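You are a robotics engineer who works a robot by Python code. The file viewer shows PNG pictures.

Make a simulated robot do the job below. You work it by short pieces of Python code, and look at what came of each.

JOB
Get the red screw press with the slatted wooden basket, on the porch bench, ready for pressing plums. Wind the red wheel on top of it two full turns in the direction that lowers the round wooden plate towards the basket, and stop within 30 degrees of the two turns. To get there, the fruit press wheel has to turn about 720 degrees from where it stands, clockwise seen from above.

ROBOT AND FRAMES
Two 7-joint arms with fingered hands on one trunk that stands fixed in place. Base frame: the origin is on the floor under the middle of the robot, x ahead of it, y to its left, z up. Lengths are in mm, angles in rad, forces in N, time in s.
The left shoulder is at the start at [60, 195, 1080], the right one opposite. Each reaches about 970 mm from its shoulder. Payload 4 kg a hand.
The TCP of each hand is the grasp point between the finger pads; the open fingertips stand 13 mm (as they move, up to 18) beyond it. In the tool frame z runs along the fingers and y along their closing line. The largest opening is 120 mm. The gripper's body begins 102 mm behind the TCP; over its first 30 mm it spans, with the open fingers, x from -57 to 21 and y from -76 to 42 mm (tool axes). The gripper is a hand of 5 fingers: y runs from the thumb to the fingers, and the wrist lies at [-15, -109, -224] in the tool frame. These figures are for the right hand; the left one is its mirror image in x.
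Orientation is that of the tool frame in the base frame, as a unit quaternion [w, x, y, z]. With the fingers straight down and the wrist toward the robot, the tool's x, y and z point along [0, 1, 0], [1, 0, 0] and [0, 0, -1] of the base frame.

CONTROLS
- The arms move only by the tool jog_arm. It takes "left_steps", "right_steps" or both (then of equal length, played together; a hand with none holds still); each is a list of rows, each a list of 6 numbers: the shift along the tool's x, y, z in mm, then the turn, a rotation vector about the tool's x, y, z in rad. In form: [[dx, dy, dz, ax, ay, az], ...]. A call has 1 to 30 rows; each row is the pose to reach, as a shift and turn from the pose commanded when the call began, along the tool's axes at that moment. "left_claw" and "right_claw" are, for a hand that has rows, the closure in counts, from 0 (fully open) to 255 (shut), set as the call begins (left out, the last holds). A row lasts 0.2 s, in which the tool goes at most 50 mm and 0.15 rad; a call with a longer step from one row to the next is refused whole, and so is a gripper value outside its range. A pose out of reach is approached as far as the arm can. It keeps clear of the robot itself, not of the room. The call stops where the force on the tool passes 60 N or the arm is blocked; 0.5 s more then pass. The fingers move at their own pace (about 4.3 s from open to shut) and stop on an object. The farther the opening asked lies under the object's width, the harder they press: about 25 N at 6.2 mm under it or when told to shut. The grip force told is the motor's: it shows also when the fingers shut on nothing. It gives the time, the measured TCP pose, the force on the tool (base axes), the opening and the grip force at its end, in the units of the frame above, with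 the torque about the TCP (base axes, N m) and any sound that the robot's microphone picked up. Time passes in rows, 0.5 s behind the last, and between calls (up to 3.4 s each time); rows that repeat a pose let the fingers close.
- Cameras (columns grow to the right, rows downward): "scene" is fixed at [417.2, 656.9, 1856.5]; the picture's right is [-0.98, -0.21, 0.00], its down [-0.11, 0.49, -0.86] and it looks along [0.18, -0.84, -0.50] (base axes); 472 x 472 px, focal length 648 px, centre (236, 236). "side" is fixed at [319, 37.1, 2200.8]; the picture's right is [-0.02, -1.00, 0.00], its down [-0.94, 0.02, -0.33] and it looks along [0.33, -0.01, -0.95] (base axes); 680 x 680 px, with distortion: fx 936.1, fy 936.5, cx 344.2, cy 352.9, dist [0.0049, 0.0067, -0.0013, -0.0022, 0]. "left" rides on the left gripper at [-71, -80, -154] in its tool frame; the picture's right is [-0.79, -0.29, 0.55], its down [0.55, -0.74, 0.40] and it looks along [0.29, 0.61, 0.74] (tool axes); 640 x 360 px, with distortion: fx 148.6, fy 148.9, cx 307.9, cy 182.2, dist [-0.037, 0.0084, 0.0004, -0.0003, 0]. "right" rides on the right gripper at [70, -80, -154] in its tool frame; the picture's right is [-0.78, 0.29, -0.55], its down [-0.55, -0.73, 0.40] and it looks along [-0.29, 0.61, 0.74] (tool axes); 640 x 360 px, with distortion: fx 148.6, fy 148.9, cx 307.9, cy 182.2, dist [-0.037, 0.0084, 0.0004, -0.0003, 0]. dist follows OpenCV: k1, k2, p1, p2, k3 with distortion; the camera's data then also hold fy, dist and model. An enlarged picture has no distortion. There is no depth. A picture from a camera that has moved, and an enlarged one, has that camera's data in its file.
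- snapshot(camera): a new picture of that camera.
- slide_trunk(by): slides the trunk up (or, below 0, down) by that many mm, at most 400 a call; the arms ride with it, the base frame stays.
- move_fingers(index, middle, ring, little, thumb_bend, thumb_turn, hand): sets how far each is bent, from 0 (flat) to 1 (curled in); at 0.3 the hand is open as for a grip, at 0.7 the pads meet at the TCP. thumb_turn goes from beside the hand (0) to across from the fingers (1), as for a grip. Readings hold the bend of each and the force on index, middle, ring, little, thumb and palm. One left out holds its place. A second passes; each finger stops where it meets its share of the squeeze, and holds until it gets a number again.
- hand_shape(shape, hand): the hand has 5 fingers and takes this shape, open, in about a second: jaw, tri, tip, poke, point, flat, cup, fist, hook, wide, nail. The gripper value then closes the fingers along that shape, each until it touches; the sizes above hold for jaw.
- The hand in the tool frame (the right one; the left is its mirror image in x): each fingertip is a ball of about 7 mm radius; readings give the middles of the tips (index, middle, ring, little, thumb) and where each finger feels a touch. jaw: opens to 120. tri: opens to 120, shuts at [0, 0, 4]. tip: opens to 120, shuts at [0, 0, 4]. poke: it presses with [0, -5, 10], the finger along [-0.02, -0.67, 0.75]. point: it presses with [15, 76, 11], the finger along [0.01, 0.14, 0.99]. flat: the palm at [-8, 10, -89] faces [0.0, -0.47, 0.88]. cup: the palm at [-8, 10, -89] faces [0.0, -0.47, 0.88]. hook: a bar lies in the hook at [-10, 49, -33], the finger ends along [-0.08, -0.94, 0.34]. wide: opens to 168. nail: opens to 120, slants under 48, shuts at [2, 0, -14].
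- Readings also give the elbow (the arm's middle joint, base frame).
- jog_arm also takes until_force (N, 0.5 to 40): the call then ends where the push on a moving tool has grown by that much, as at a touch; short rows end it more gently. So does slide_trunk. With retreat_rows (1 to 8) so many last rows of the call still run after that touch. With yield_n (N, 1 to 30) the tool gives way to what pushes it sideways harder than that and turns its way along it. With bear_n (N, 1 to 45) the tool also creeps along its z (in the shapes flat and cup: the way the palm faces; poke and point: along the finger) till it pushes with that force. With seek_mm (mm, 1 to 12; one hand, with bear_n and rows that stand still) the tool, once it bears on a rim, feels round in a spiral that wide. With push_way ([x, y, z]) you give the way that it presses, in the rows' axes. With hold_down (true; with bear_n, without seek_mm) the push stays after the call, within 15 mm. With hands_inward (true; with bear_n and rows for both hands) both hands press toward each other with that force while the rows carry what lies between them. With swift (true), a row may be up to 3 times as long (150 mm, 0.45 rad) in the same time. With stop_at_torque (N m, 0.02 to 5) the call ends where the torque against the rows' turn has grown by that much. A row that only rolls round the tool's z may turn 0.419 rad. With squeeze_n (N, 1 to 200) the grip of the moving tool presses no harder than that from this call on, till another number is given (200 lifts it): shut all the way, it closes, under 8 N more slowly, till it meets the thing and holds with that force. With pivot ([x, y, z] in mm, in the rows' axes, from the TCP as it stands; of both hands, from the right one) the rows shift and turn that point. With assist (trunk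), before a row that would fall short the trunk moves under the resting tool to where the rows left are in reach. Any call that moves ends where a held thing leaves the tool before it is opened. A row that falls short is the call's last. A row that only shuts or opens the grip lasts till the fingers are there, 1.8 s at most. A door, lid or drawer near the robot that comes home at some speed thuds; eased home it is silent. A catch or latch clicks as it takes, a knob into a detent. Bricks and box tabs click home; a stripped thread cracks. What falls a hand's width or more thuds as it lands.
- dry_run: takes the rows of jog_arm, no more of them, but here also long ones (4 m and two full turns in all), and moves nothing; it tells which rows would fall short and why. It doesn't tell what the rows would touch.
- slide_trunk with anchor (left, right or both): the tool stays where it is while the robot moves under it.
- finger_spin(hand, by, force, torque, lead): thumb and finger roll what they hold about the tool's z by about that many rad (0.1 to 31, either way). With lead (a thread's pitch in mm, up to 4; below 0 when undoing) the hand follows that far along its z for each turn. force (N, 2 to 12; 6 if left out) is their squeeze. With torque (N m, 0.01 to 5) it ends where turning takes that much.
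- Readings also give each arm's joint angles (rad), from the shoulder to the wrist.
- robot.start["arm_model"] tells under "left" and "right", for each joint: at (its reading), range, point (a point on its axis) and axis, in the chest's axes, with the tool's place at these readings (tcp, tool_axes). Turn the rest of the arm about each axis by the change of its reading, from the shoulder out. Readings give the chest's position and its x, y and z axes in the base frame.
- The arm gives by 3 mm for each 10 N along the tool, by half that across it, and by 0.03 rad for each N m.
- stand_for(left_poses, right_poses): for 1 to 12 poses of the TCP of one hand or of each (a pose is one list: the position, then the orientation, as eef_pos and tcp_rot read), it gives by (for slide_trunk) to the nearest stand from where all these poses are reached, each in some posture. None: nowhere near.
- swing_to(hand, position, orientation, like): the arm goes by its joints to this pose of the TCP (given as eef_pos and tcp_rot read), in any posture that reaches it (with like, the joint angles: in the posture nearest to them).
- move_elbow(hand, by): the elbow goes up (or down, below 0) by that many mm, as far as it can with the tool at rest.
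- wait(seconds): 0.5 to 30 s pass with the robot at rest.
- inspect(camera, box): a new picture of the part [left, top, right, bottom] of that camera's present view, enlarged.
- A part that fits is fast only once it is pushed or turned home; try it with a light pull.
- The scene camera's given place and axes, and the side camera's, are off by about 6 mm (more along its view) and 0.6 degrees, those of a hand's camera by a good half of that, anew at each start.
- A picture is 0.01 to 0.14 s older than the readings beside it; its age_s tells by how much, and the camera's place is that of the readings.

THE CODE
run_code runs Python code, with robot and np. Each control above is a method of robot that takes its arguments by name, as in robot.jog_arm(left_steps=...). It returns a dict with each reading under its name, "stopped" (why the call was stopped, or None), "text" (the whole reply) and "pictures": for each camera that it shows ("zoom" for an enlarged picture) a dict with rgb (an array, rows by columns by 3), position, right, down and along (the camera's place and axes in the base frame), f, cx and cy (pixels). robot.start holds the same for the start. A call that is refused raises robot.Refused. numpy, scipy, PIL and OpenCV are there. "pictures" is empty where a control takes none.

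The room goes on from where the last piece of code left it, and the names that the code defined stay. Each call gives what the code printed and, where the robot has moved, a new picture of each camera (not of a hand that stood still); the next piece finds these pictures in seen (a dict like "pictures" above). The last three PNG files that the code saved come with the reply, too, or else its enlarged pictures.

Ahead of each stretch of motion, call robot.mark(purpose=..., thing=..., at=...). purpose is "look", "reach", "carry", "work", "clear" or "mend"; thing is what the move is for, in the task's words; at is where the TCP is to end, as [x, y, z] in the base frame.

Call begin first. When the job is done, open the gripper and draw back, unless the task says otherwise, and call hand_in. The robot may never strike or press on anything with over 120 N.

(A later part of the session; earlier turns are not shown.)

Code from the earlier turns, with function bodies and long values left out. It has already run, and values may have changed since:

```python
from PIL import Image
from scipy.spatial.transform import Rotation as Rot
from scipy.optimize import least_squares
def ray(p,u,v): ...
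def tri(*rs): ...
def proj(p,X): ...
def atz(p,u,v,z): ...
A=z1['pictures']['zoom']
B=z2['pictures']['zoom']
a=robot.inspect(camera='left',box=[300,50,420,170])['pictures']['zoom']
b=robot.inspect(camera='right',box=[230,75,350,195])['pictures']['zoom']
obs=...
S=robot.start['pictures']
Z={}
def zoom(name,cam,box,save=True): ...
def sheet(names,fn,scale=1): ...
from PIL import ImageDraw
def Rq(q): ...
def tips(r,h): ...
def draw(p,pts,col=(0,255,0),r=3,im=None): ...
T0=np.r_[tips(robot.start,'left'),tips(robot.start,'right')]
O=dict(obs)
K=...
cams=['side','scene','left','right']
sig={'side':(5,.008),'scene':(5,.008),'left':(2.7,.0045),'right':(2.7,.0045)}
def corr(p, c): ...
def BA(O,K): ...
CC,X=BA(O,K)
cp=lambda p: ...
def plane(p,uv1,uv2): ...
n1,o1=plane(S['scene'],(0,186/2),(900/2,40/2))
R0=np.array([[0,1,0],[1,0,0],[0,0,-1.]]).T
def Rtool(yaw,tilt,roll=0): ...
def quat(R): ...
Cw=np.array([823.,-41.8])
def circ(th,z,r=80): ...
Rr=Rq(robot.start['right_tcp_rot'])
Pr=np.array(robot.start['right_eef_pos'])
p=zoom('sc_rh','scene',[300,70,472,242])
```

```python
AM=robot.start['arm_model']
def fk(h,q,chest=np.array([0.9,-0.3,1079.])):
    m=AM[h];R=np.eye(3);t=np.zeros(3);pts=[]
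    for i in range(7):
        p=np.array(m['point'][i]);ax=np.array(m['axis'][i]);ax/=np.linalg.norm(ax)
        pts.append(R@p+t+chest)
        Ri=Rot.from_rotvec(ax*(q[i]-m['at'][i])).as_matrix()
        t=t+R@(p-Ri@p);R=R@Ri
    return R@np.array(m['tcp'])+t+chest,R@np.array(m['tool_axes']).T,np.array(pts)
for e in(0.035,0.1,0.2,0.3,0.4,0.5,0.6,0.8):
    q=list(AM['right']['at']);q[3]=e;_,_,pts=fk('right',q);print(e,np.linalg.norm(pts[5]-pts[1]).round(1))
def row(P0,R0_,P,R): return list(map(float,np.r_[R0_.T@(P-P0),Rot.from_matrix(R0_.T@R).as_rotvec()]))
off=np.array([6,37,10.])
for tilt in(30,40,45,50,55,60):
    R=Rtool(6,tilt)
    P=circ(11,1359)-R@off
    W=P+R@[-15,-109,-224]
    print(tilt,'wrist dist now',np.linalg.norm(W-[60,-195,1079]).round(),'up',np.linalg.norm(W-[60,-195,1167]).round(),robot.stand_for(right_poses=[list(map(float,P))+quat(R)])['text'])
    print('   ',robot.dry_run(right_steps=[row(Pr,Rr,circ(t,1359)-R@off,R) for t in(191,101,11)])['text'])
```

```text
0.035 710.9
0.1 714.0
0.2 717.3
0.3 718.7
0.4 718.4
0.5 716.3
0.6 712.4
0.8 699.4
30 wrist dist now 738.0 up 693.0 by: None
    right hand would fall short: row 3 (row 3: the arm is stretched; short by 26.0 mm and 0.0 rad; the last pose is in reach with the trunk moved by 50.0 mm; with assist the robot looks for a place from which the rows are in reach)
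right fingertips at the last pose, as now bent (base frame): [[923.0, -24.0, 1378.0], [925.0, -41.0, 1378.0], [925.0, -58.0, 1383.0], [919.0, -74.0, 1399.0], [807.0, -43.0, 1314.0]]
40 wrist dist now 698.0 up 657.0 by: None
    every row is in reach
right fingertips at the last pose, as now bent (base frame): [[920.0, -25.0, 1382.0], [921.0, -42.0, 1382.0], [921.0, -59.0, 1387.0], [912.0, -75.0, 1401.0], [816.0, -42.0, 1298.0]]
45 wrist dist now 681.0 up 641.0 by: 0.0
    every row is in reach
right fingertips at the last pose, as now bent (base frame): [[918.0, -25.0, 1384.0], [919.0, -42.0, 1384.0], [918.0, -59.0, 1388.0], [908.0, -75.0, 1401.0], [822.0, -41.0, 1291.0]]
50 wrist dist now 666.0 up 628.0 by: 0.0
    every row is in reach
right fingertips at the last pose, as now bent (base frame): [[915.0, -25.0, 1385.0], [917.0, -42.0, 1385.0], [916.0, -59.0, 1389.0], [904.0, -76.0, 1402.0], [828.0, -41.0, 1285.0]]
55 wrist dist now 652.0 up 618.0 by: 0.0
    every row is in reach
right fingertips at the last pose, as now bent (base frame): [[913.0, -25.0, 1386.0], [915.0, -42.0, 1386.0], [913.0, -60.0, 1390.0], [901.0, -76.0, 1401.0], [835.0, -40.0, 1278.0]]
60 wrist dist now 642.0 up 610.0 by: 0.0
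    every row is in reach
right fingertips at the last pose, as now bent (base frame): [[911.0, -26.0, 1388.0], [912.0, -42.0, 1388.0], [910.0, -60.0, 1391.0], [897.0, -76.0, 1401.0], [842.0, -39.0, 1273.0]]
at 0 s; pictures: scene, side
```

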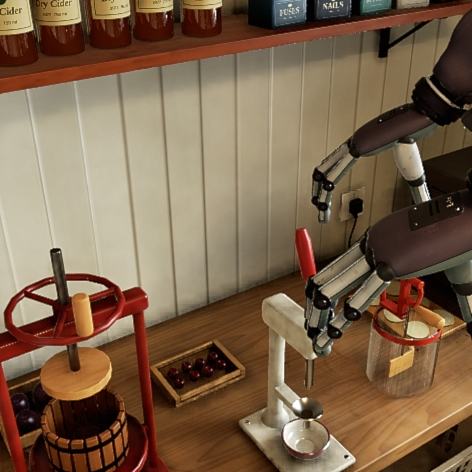

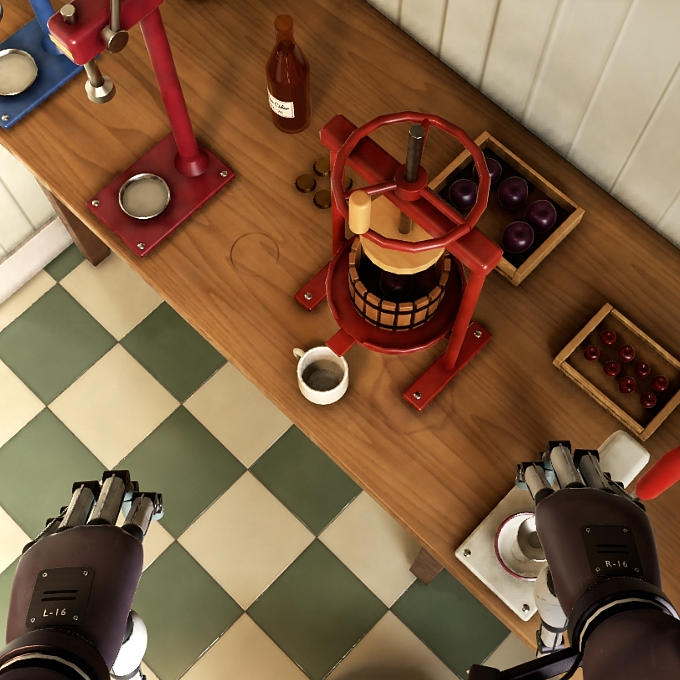

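```python
Rw=Rtool(6,29)
Pstart=circ(158,1357)-Rw@off
robot.mark(purpose='reach',thing='red wheel of the fruit press (its wooden handle)',at=[float(v) for v in Pstart])
r=robot.slide_trunk(by=87,anchor='both')
print(r['stopped'],r['chest position'],r['trunk travel left (down, up)'])
r=robot.move_fingers(index=0.5,middle=0,ring=0,little=0,thumb_bend=0,thumb_turn=0,hand='right')
print(r['text'])
p=zoom('sc_rh','scene',[270,60,472,262]);draw(cp(p),tips(r,'right')).resize((944,944),Image.LANCZOS).save('sc_rh.png')
```

```text
None [-0.4, 0.6, 1164.5] [-589.0, 1.0]
time: 4.2
left_eef_pos: [371.1, 183.0, 1504.9]
left_tcp_rot: [0.0, 0.707, 0.707, 0.0]
left_ft_force: [-0.8, 0.7, 0.1]
left_mean force: [-0.12, -0.17, 0.03]
left_ft_torque: [0.02, -0.02, 0.0]
left_gripper_width: 119.6
left_grasp_force: 0.0
left_shape: jaw
left_bend: [0.3, 0.3, 0.3, 0.3, 0.3, 0.97]
left_finger forces: [0.0, 0.0, 0.0, 0.0, 0.1, 0.0]
left_fingertips: [[-5.3, 66.3, 5.2], [11.8, 66.9, 4.6], [27.7, 67.8, -0.2], [42.4, 69.5, -18.1], [0.3, -67.2, 1.7]]
left_joint angles: [-0.67, -0.229, 0.194, 1.499, -0.646, 1.62, 0.632]
left_elbow: [23.1, 334.0, 1492.9]
right_eef_pos: [396.1, -116.0, 1464.7]
right_tcp_rot: [-0.001, 0.707, 0.707, 0.0]
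right_ft_force: [-0.2, 0.3, 0.1]
right_mean force: [0.01, 0.14, -0.07]
right_ft_torque: [0.0, 0.01, 0.01]
right_gripper_width: 125.3
right_grasp_force: 0.0
right_shape: fingers
right_bend: [0.5, 0.02, 0.0, 0.0, 0.1, 0.55]
right_finger forces: [0.0, 0.1, 0.0, 0.0, 0.0, 0.1]
right_fingertips: [[5.8, 36.5, 5.1], [-11.6, 123.8, -16.1], [-33.4, 119.5, -25.1], [-56.1, 93.4, -39.9], [75.6, -80.0, -30.3]]
right_joint angles: [-0.672, -0.154, 0.246, 1.614, -0.665, 1.504, 0.787]
right_elbow: [42.0, -319.8, 1492.3]
trunk travel left (down, up): [-589.0, 1.0]
chest position: [-0.3, 0.6, 1164.5]
chest axes: [[1.0, 0.0, -0.0004], [0.0, 1.0, -0.0001], [0.0004, 0.0001, 1.0]]
at 4 s; pictures: scene, right, side, sc_rh.png
```

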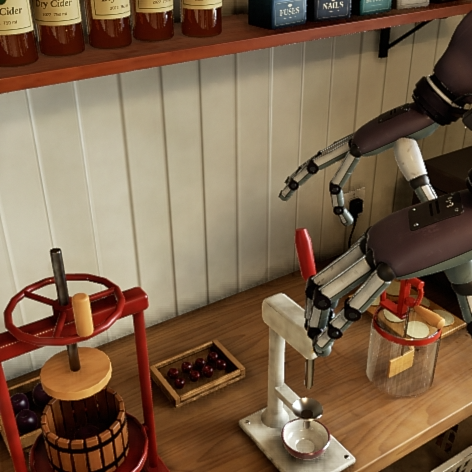

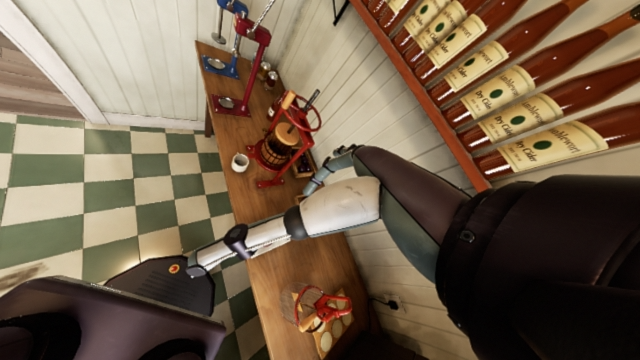

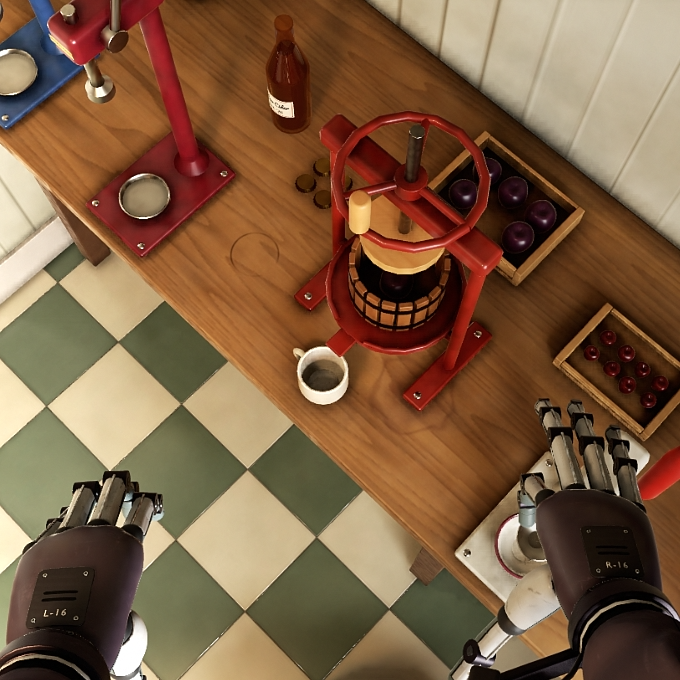

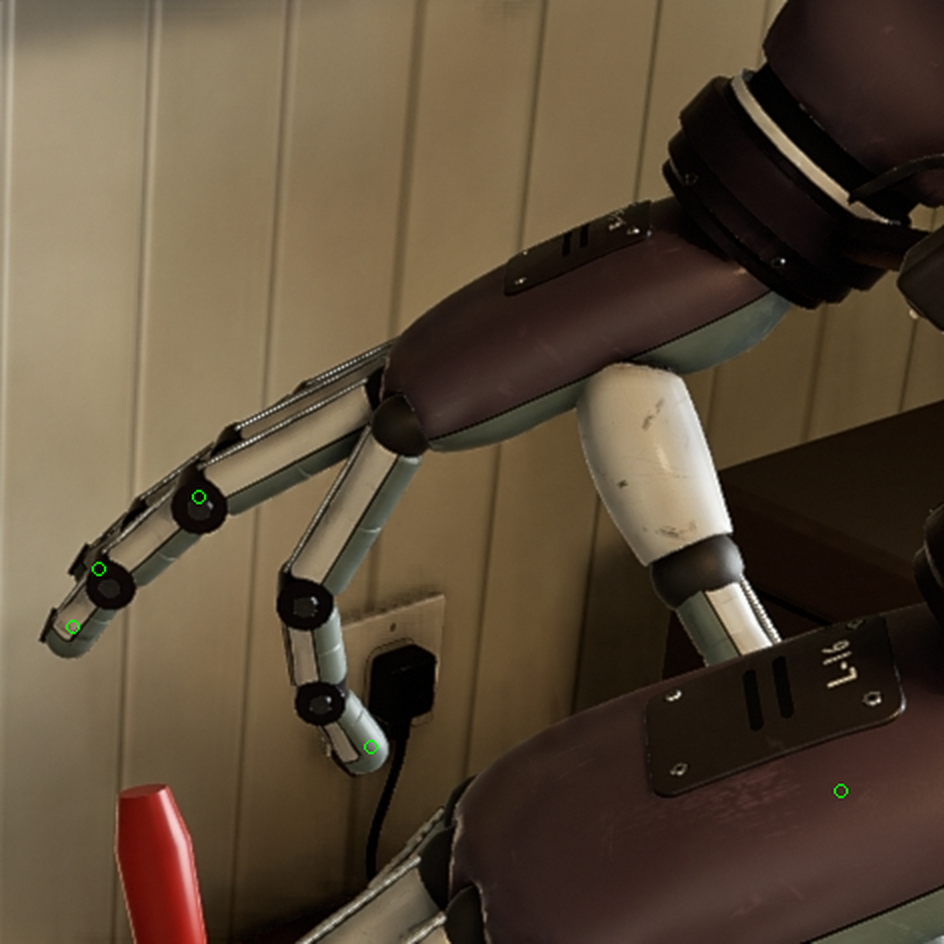

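```python
s=robot.snapshot(camera='right');print(s['text']);print(s.keys())
Image.fromarray(s['pictures']['right']['rgb']).save('r.png')
p=zoom('sc_rh','scene',[270,60,472,262]);Image.fromarray(p['rgb']).resize((944,944),Image.LANCZOS).save('sc_rh.png')
p=zoom('sd_rh','side',[390,390,680,680])
```

```text
taken
dict_keys(['stopped', 'text', 'taken', 'pictures'])
at 4 s; pictures: r.png, sc_rh.png, sd_rh.png
```

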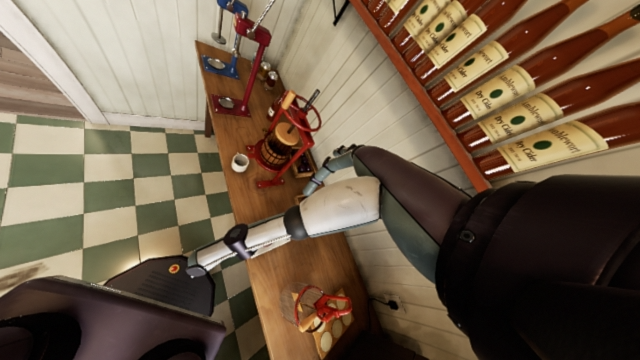

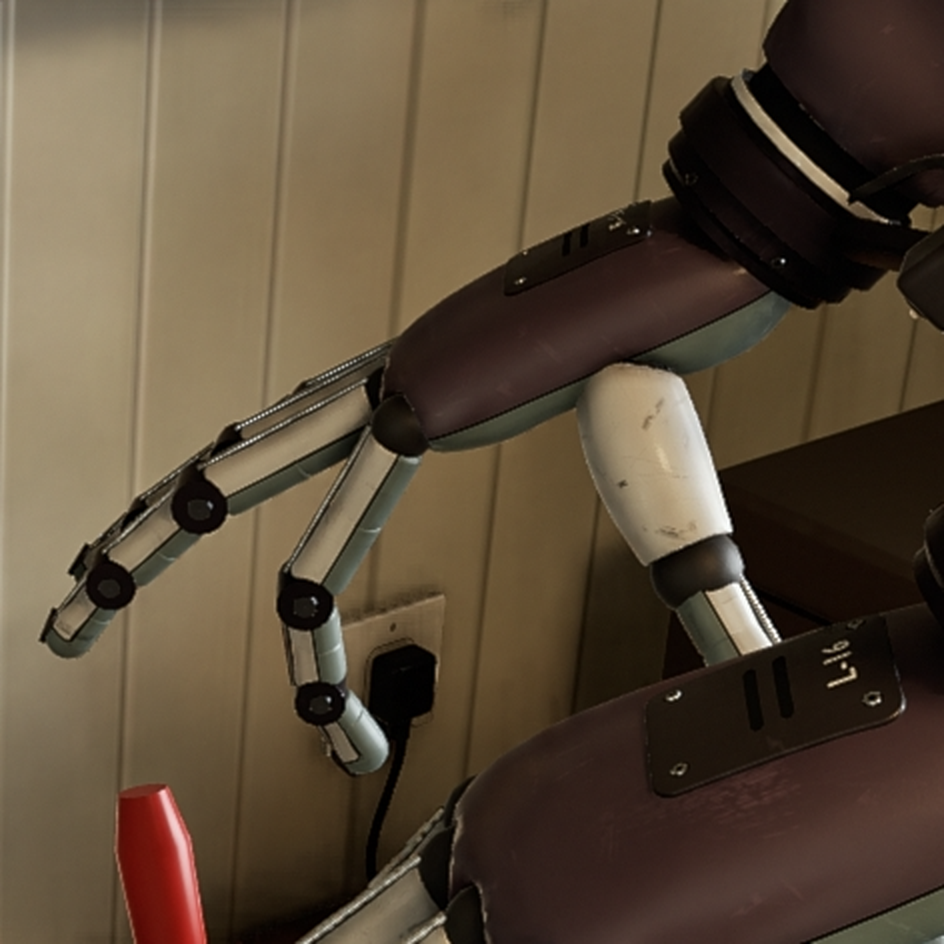

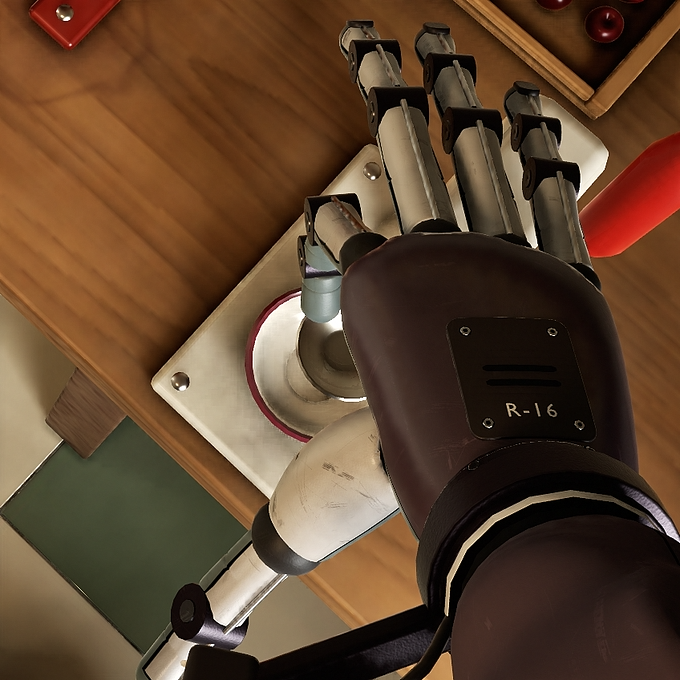

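```python
def show(r,h='right'):
    print('t',r['time'],'stopped',r['stopped'])
    for k in r:
        if k.startswith(h+'_') or k in('chest position',) or 'sound' in k or 'heard' in k: print('  ',k,r[k])
r=robot.move_fingers(thumb_bend=0,thumb_turn=0,hand='right')
show(r)
```

```text
t 5.7 stopped None
   right_eef_pos [396.1, -116.0, 1464.7]
   right_tcp_rot [-0.001, 0.707, 0.707, 0.0]
   right_ft_force [-0.3, -0.2, 0.0]
   right_mean force [0.02, 0.0, 0.1]
   right_ft_torque [0.0, -0.03, -0.01]
   right_gripper_width 153.1
   right_grasp_force 0.1
   right_shape fingers
   right_bend [0.5, 0.0, 0.0, 0.0, 0.0, 0.19]
   right_finger forces [0.0, 0.1, 0.1, 0.0, 0.0, 0.1]
   right_fingertips [[5.8, 36.5, 5.1], [-11.8, 127.8, -19.7], [-33.4, 119.5, -25.1], [-56.1, 93.4, -39.9], [114.9, -60.7, -76.4]]
   right_joint angles [-0.672, -0.154, 0.246, 1.614, -0.665, 1.504, 0.787]
   right_elbow [42.0, -319.8, 1492.3]
   chest position [-0.3, 0.6, 1164.5]
at 6 s; pictures: scene, right, side
```

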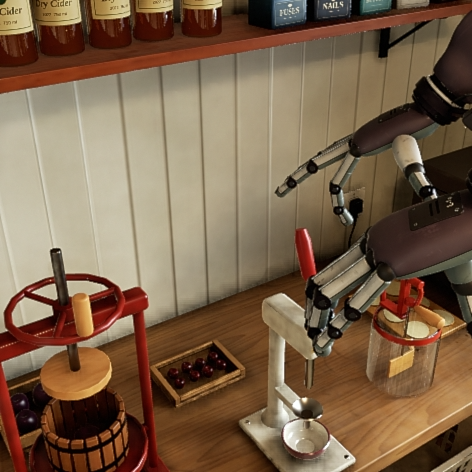

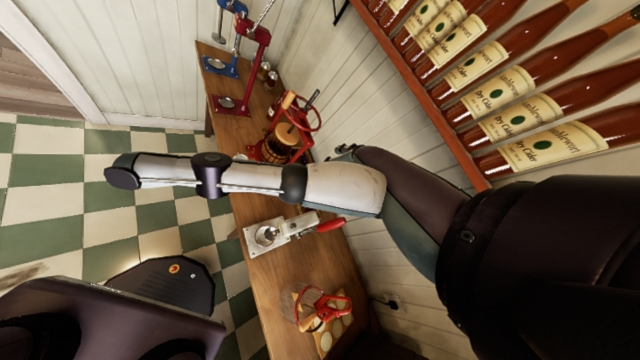

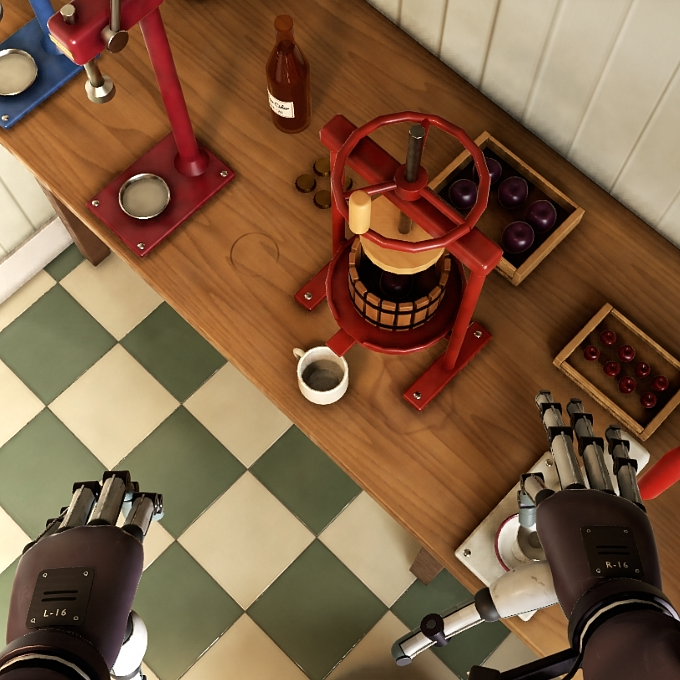

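```python
off=np.array([5.8,36.5,5.1])
def Rth(th): return Rtool(6,33.5-4.5*np.cos(np.radians(th-11)))
cmdP=np.array(r['right_eef_pos']);cmdR=Rq(r['right_tcp_rot'])
from scipy.spatial.transform import Slerp
def line(P0,Ra,P1,Rb,n):
    sl=Slerp([0,1],Rot.from_matrix([Ra,Rb]));out=[]
    for i in range(1,n+1):
        t=i/n;s=t*t*(3-2*t);out.append((P0+(P1-P0)*s,sl(s).as_matrix()))
    return out
def rows_of(poses): return [row(cmdP,cmdR,P,R) for P,R in poses]
def go(poses,**k):
    global cmdP,cmdR,r
    r=robot.jog_arm(right_steps=rows_of(poses),**k)
    if r['stopped'] is None: cmdP,cmdR=poses[-1]
    else: cmdP,cmdR=np.array(r['right_eef_pos']),Rq(r['right_tcp_rot'])
    return r
R1=Rth(168);P1=circ(168,1362,86)-R1@off
path=line(cmdP,cmdR,P1,R1,16)
whole=[(circ(t,1357)-Rth(t)@off,Rth(t)) for t in np.arange(161,-230,-30)]
d=robot.dry_run(right_steps=rows_of(path+whole));print(d['text'])
print([int(np.linalg.norm(P+R@[-15,-109,-224]-[59,-194,1165])) for P,R in whole])
if 'every row' in d['text']:
    robot.mark(purpose='reach',thing='red wheel of the fruit press (its wooden handle)',at=[float(v) for v in P1])
    go(path);show(r);print(cmdP,tips(r,'right'))
    for n,c,bx in(('A2','side',[300,90,510,300]),('B2','scene',[0,200,180,380]),('a2','left',[305,50,405,130])):
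        p=zoom(n,c,bx,False);im=draw(cp(p),tips(r,'right'));im=draw(cp(p),np.array([X['screw top'],X['handle top']]),(0,255,255),im=im)
        (im if c=='side' else im.resize((im.width*2,im.height*2),Image.LANCZOS)).save(n+'.png')
```

```text
every row is in reach
right fingertips at the last pose, as now bent (base frame): [[770.0, 19.0, 1358.0], [831.0, 9.0, 1432.0], [823.0, -14.0, 1430.0], [797.0, -40.0, 1428.0], [632.0, 114.0, 1367.0]]
[538, 572, 616, 658, 687, 698, 687, 657, 615, 571, 537, 525, 538, 572]
t 10.2 stopped None
   right_eef_pos [707.9, -32.0, 1344.7]
   right_tcp_rot [0.215, 0.632, 0.705, 0.239]
   right_ft_force [0.1, -1.3, -0.7]
   right_ft_torque [0.0, 0.01, 0.01]
   right_gripper_width 167.0
   right_grasp_force 0.0
   right_shape fingers
   right_bend [0.5, 0.0, 0.0, 0.0, 0.0, 0.02]
   right_finger forces [0.1, 0.0, 0.0, 0.0, 0.0, 0.0]
   right_fingertips [[5.8, 36.5, 5.1], [-11.8, 127.8, -19.7], [-33.4, 119.5, -25.1], [-56.1, 93.4, -39.9], [123.0, -48.9, -105.2]]
   right_joint angles [-0.379, 0.255, 0.026, 1.854, -2.086, 0.442, 1.874]
   right_elbow [179.7, -265.4, 1496.3]
   chest position [1.1, -0.3, 1164.7]
[ 707.644  -33.034 1343.747] [[ 739.139  -22.736 1362.872]
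 [ 798.027  -33.932 1438.154]
 [ 790.557  -56.477 1437.407]
 [ 763.481  -82.272 1433.279]
 [ 592.309   79.169 1398.248]]
at 10 s; pictures: scene, right, side, A2.png, B2.png, a2.png
```

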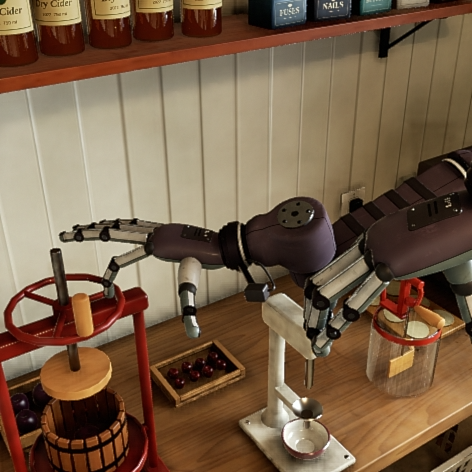

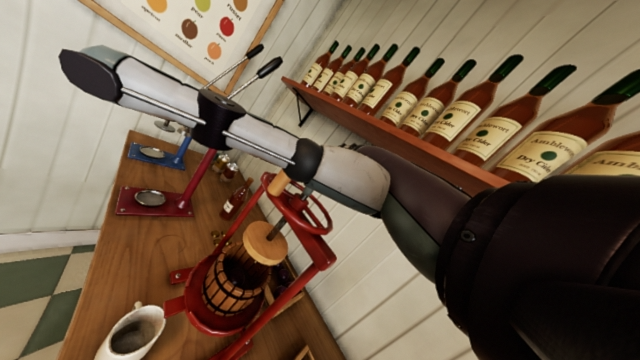

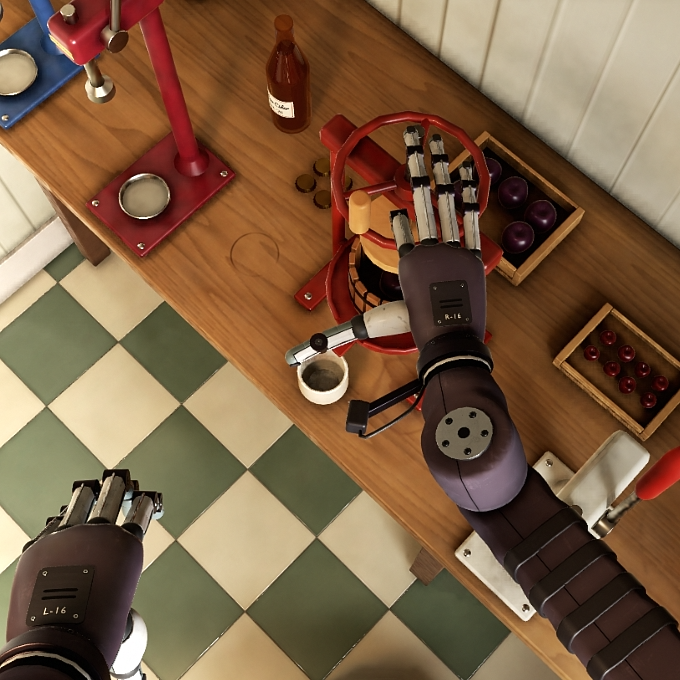

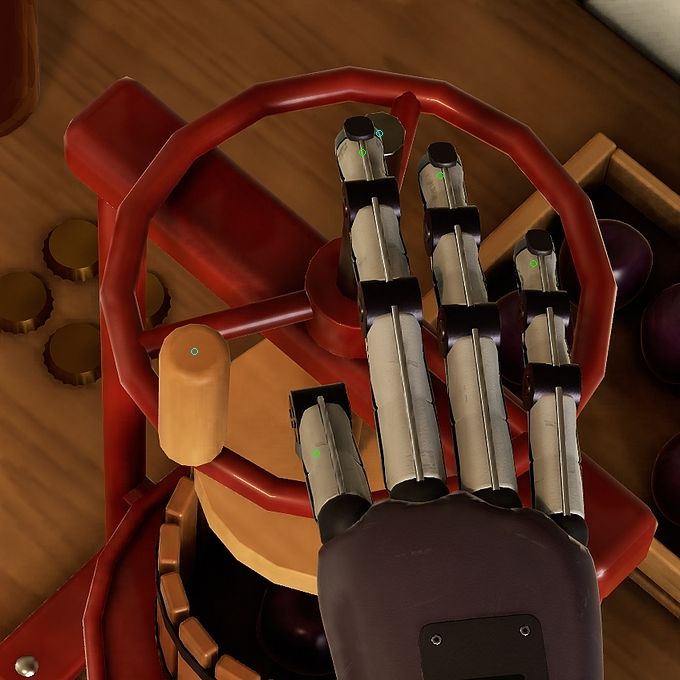

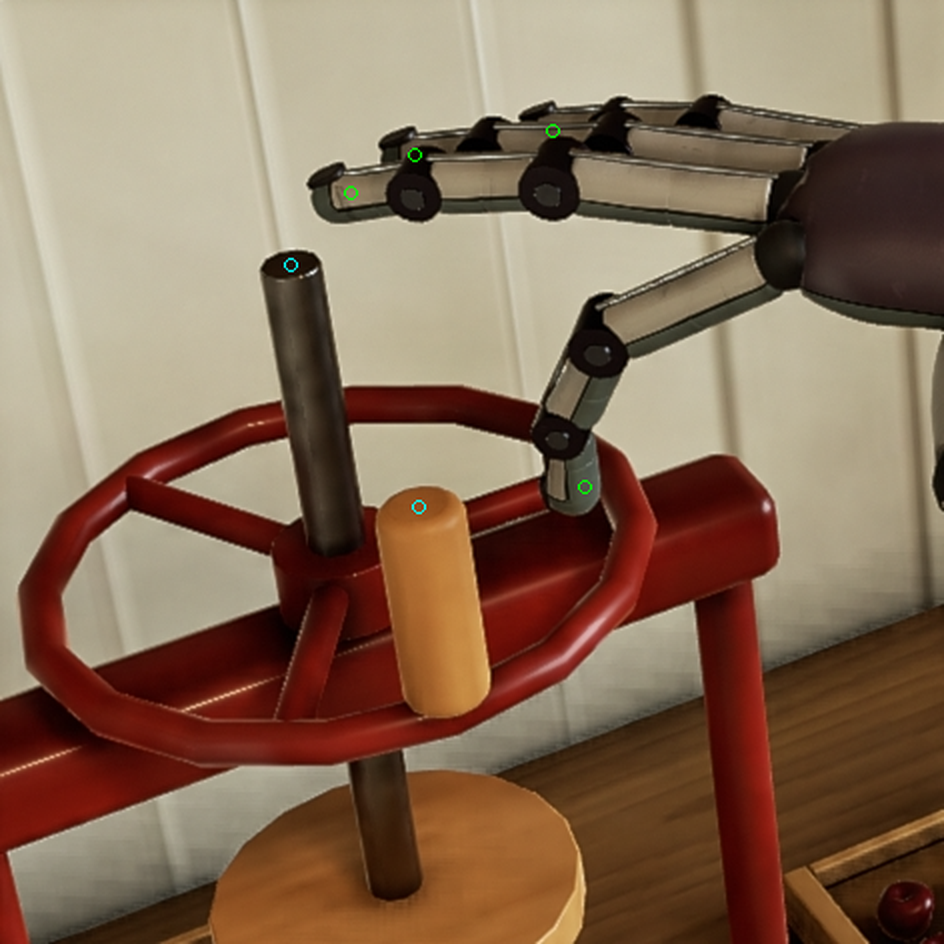

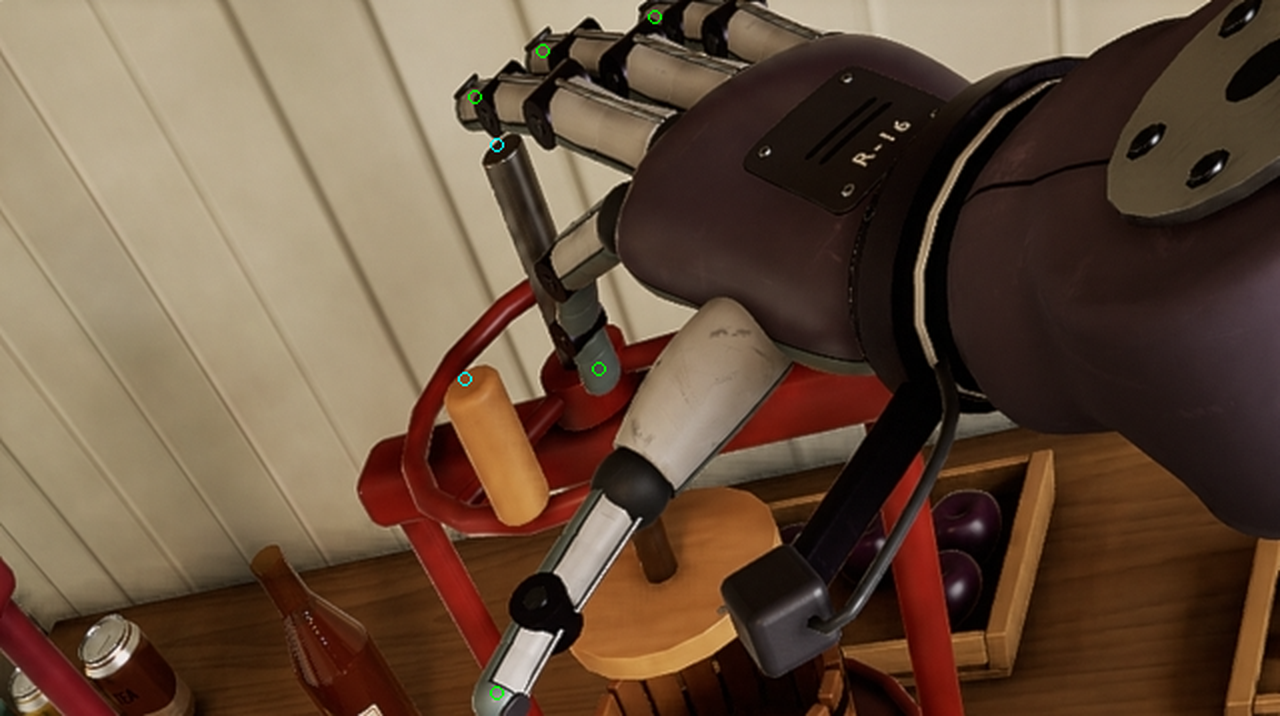

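```python
Cw=np.array([821.3,-42.3]);bias=np.array([0.3,0.8,0.8]);ZF=1356.
def pose(th,z=None,rad=80): 
    R=Rth(th);return circ(th,ZF if z is None else z,rad)-R@off-bias,R
f0=cmdP+cmdR@off+bias;th0=np.degrees(np.arctan2(*(f0[:2]-Cw)[::-1]));r0=np.linalg.norm(f0[:2]-Cw)
path=[]
for i in range(1,31):
    w=min(1,i/5);w=w*(2-w)
    path.append(pose(th0+(70-th0)*i/30,f0[2]+(ZF-f0[2])*w,r0+(80-r0)*w))
robot.mark(purpose='work',thing='red wheel of the fruit press: two turns clockwise',at=[float(v) for v in pose(148.7-720)[0]])
go(path,until_force=20);show(r)
def look():
    f=tips(r,'right')[0];print('finger',f,'angle',np.degrees(np.arctan2(*(f[:2]-Cw)[::-1])).round(1),'radius',np.linalg.norm(f[:2]-Cw).round(1),'err',np.array(r['right_eef_pos'])-cmdP)
    for n,c,bx in(('A2','side',[300,70,520,290]),('B2','scene',[0,200,200,400]),('a2','left',[305,40,405,120])):
        p=zoom(n,c,bx,False);im=Image.fromarray(p['rgb'])
        (im if c=='side' else im.resize((im.width*2,im.height*2),Image.LANCZOS)).save(n+'.png')
look()
```

```text
t 16.9 stopped None
   right_eef_pos [814.3, 23.5, 1341.6]
   right_tcp_rot [0.184, 0.644, 0.716, 0.199]
   right_ft_force [-0.8, -0.1, -0.2]
   right_ft_torque [-0.05, -0.01, -0.01]
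   right_gripper_width 166.7
   right_grasp_force 0.7
   right_shape fingers
   right_bend [0.51, 0.0, 0.0, 0.0, 0.01, 0.02]
   right_finger forces [0.9, 0.0, 0.0, 0.1, 0.0, 0.1]
   right_fingertips [[5.2, 36.1, 4.8], [-11.8, 127.8, -19.7], [-33.4, 119.5, -25.1], [-56.1, 93.4, -39.9], [123.0, -48.9, -105.2]]
   right_touch [[2.2, 54.0, -8.3], None, None, None, None]
   right_joint angles [-0.443, 0.658, 0.072, 1.265, -1.445, 0.52, 1.222]
   right_elbow [278.2, -180.5, 1442.6]
   chest position [1.4, 1.1, 1165.8]
finger [ 846.876   32.227 1356.294] angle 71.1 radius 78.8 err [-0.986  0.733  0.935]
at 17 s; pictures: scene, right, side, A2.png, B2.png, a2.png
```

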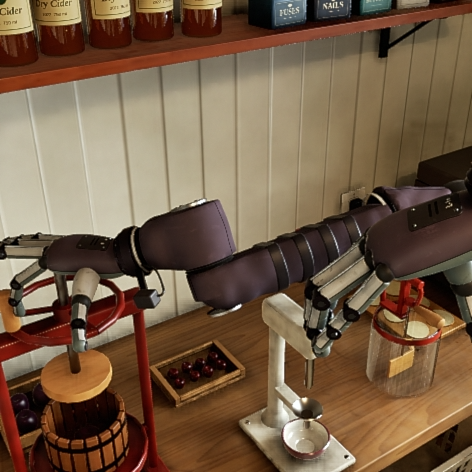

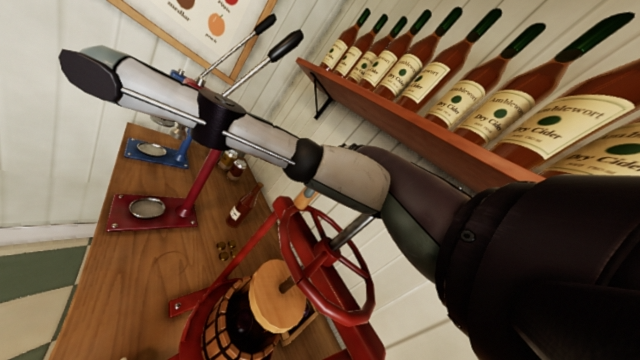

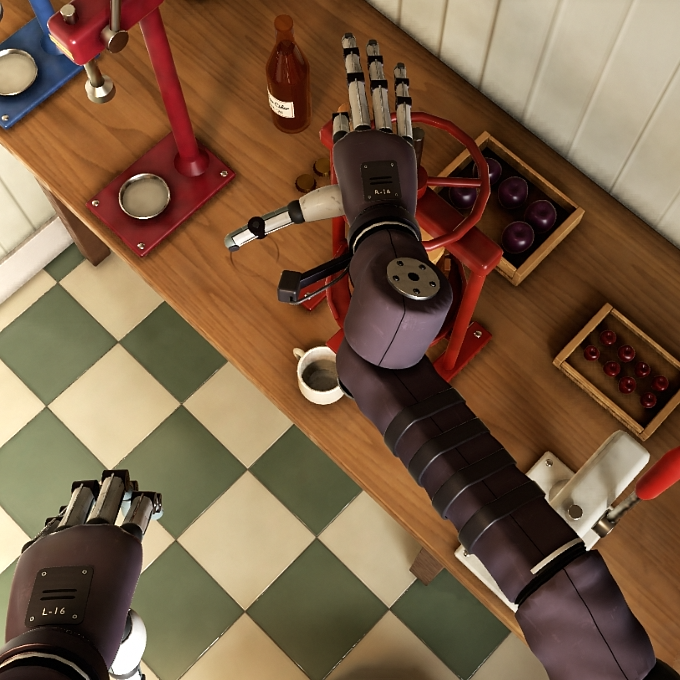

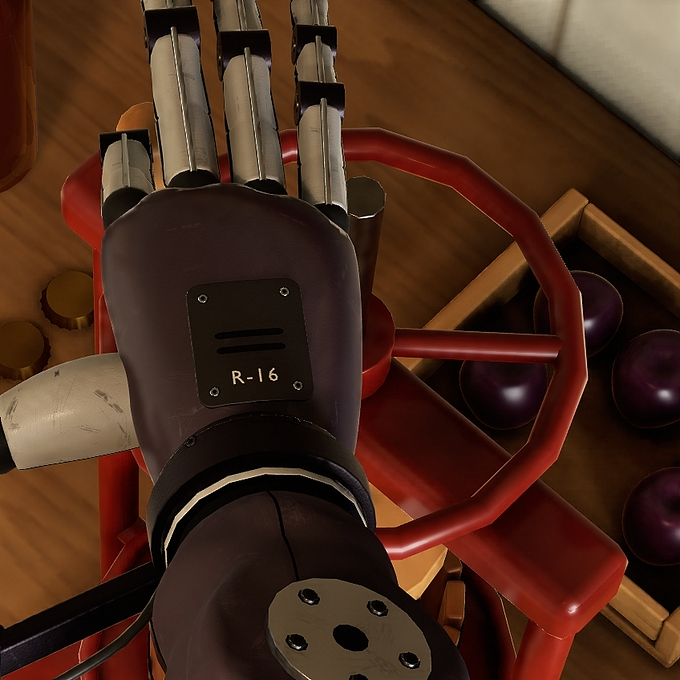

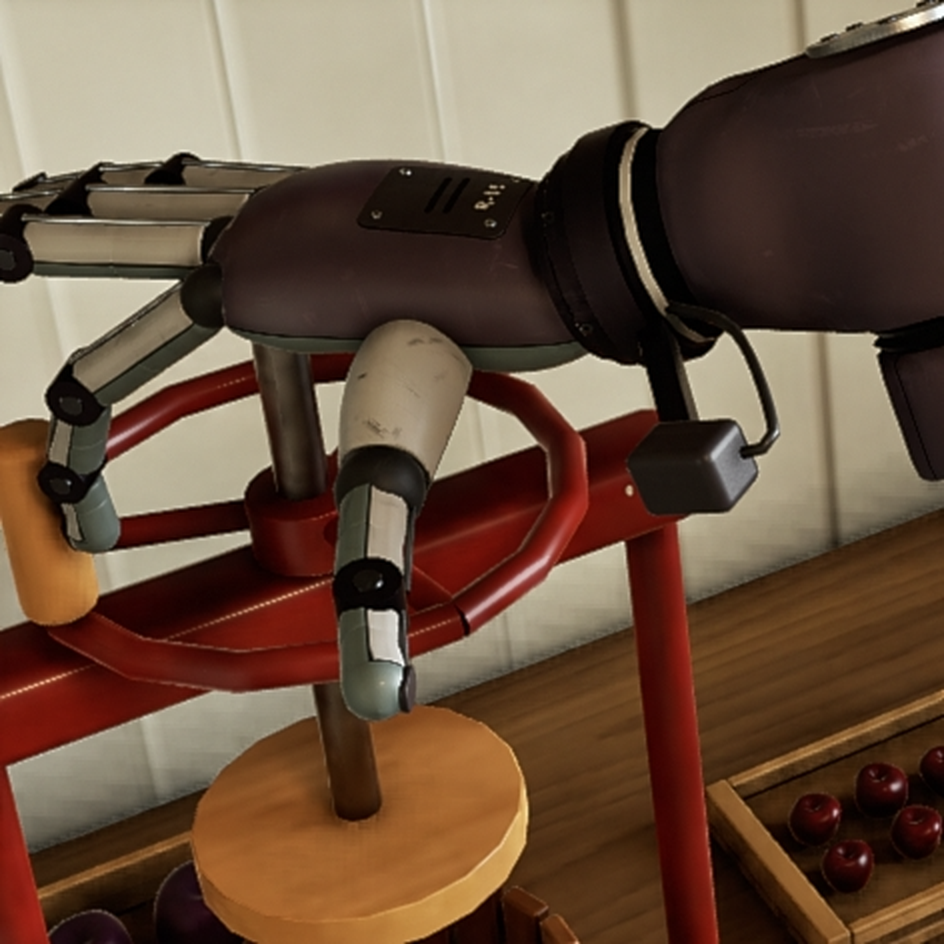

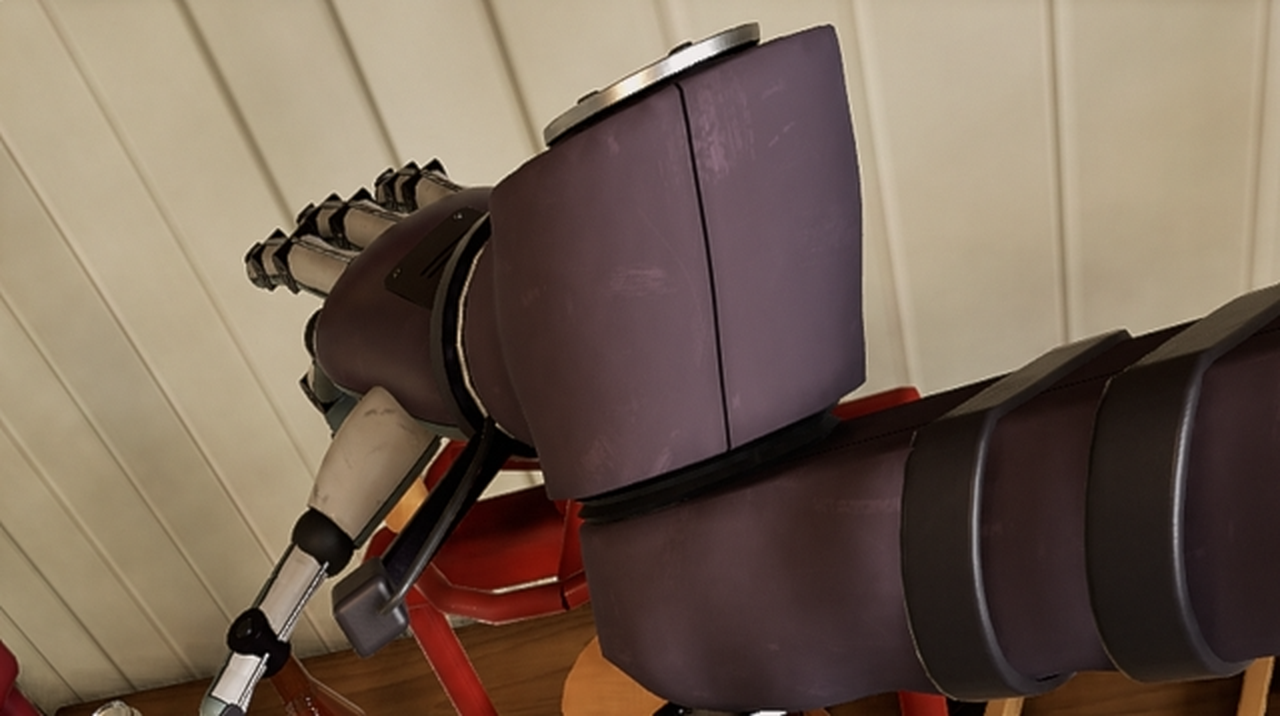

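```python
path=[pose(t) for t in np.linspace(70,-32,31)[1:]]
d=robot.dry_run(right_steps=rows_of(path));print(d['text'][:200])
if 'every row' in d['text']:
    go(path,until_force=8);show(r);look()
```

```text
every row is in reach
right fingertips at the last pose, as now bent (base frame): [[888.0, -86.0, 1356.0], [956.0, -95.0, 1424.0], [948.0, -118.0, 1424.0], [922.0, -144.0, 1424.0], [748.0, 18.0, 1408
t 23.3 stopped None
   right_eef_pos [855.3, -94.4, 1342.5]
   right_tcp_rot [0.175, 0.645, 0.719, 0.19]
   right_ft_force [0.3, -0.5, 0.8]
   right_ft_torque [0.02, -0.01, 0.01]
   right_gripper_width 169.6
   right_grasp_force 0.0
   right_shape fingers
   right_bend [0.5, 0.0, 0.0, 0.0, 0.01, 0.02]
   right_finger forces [0.8, 0.0, 0.0, 0.0, 0.0, 0.0]
   right_fingertips [[2.0, 36.3, 7.1], [-11.8, 127.8, -19.7], [-33.4, 119.5, -25.1], [-56.1, 93.4, -39.9], [123.0, -48.9, -105.2]]
   right_touch [[0.1, 42.0, -15.8], None, None, None, None]
   right_joint angles [-0.215, 0.667, 0.202, 1.115, -1.175, 0.473, 0.798]
   right_elbow [298.4, -226.5, 1426.0]
   chest position [1.6, 0.8, 1165.8]
finger [ 889.879  -88.608 1354.453] angle -34.0 radius 82.7 err [-0.228  0.427  1.258]
at 23 s; pictures: scene, right, side, A2.png, B2.png, a2.png
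```

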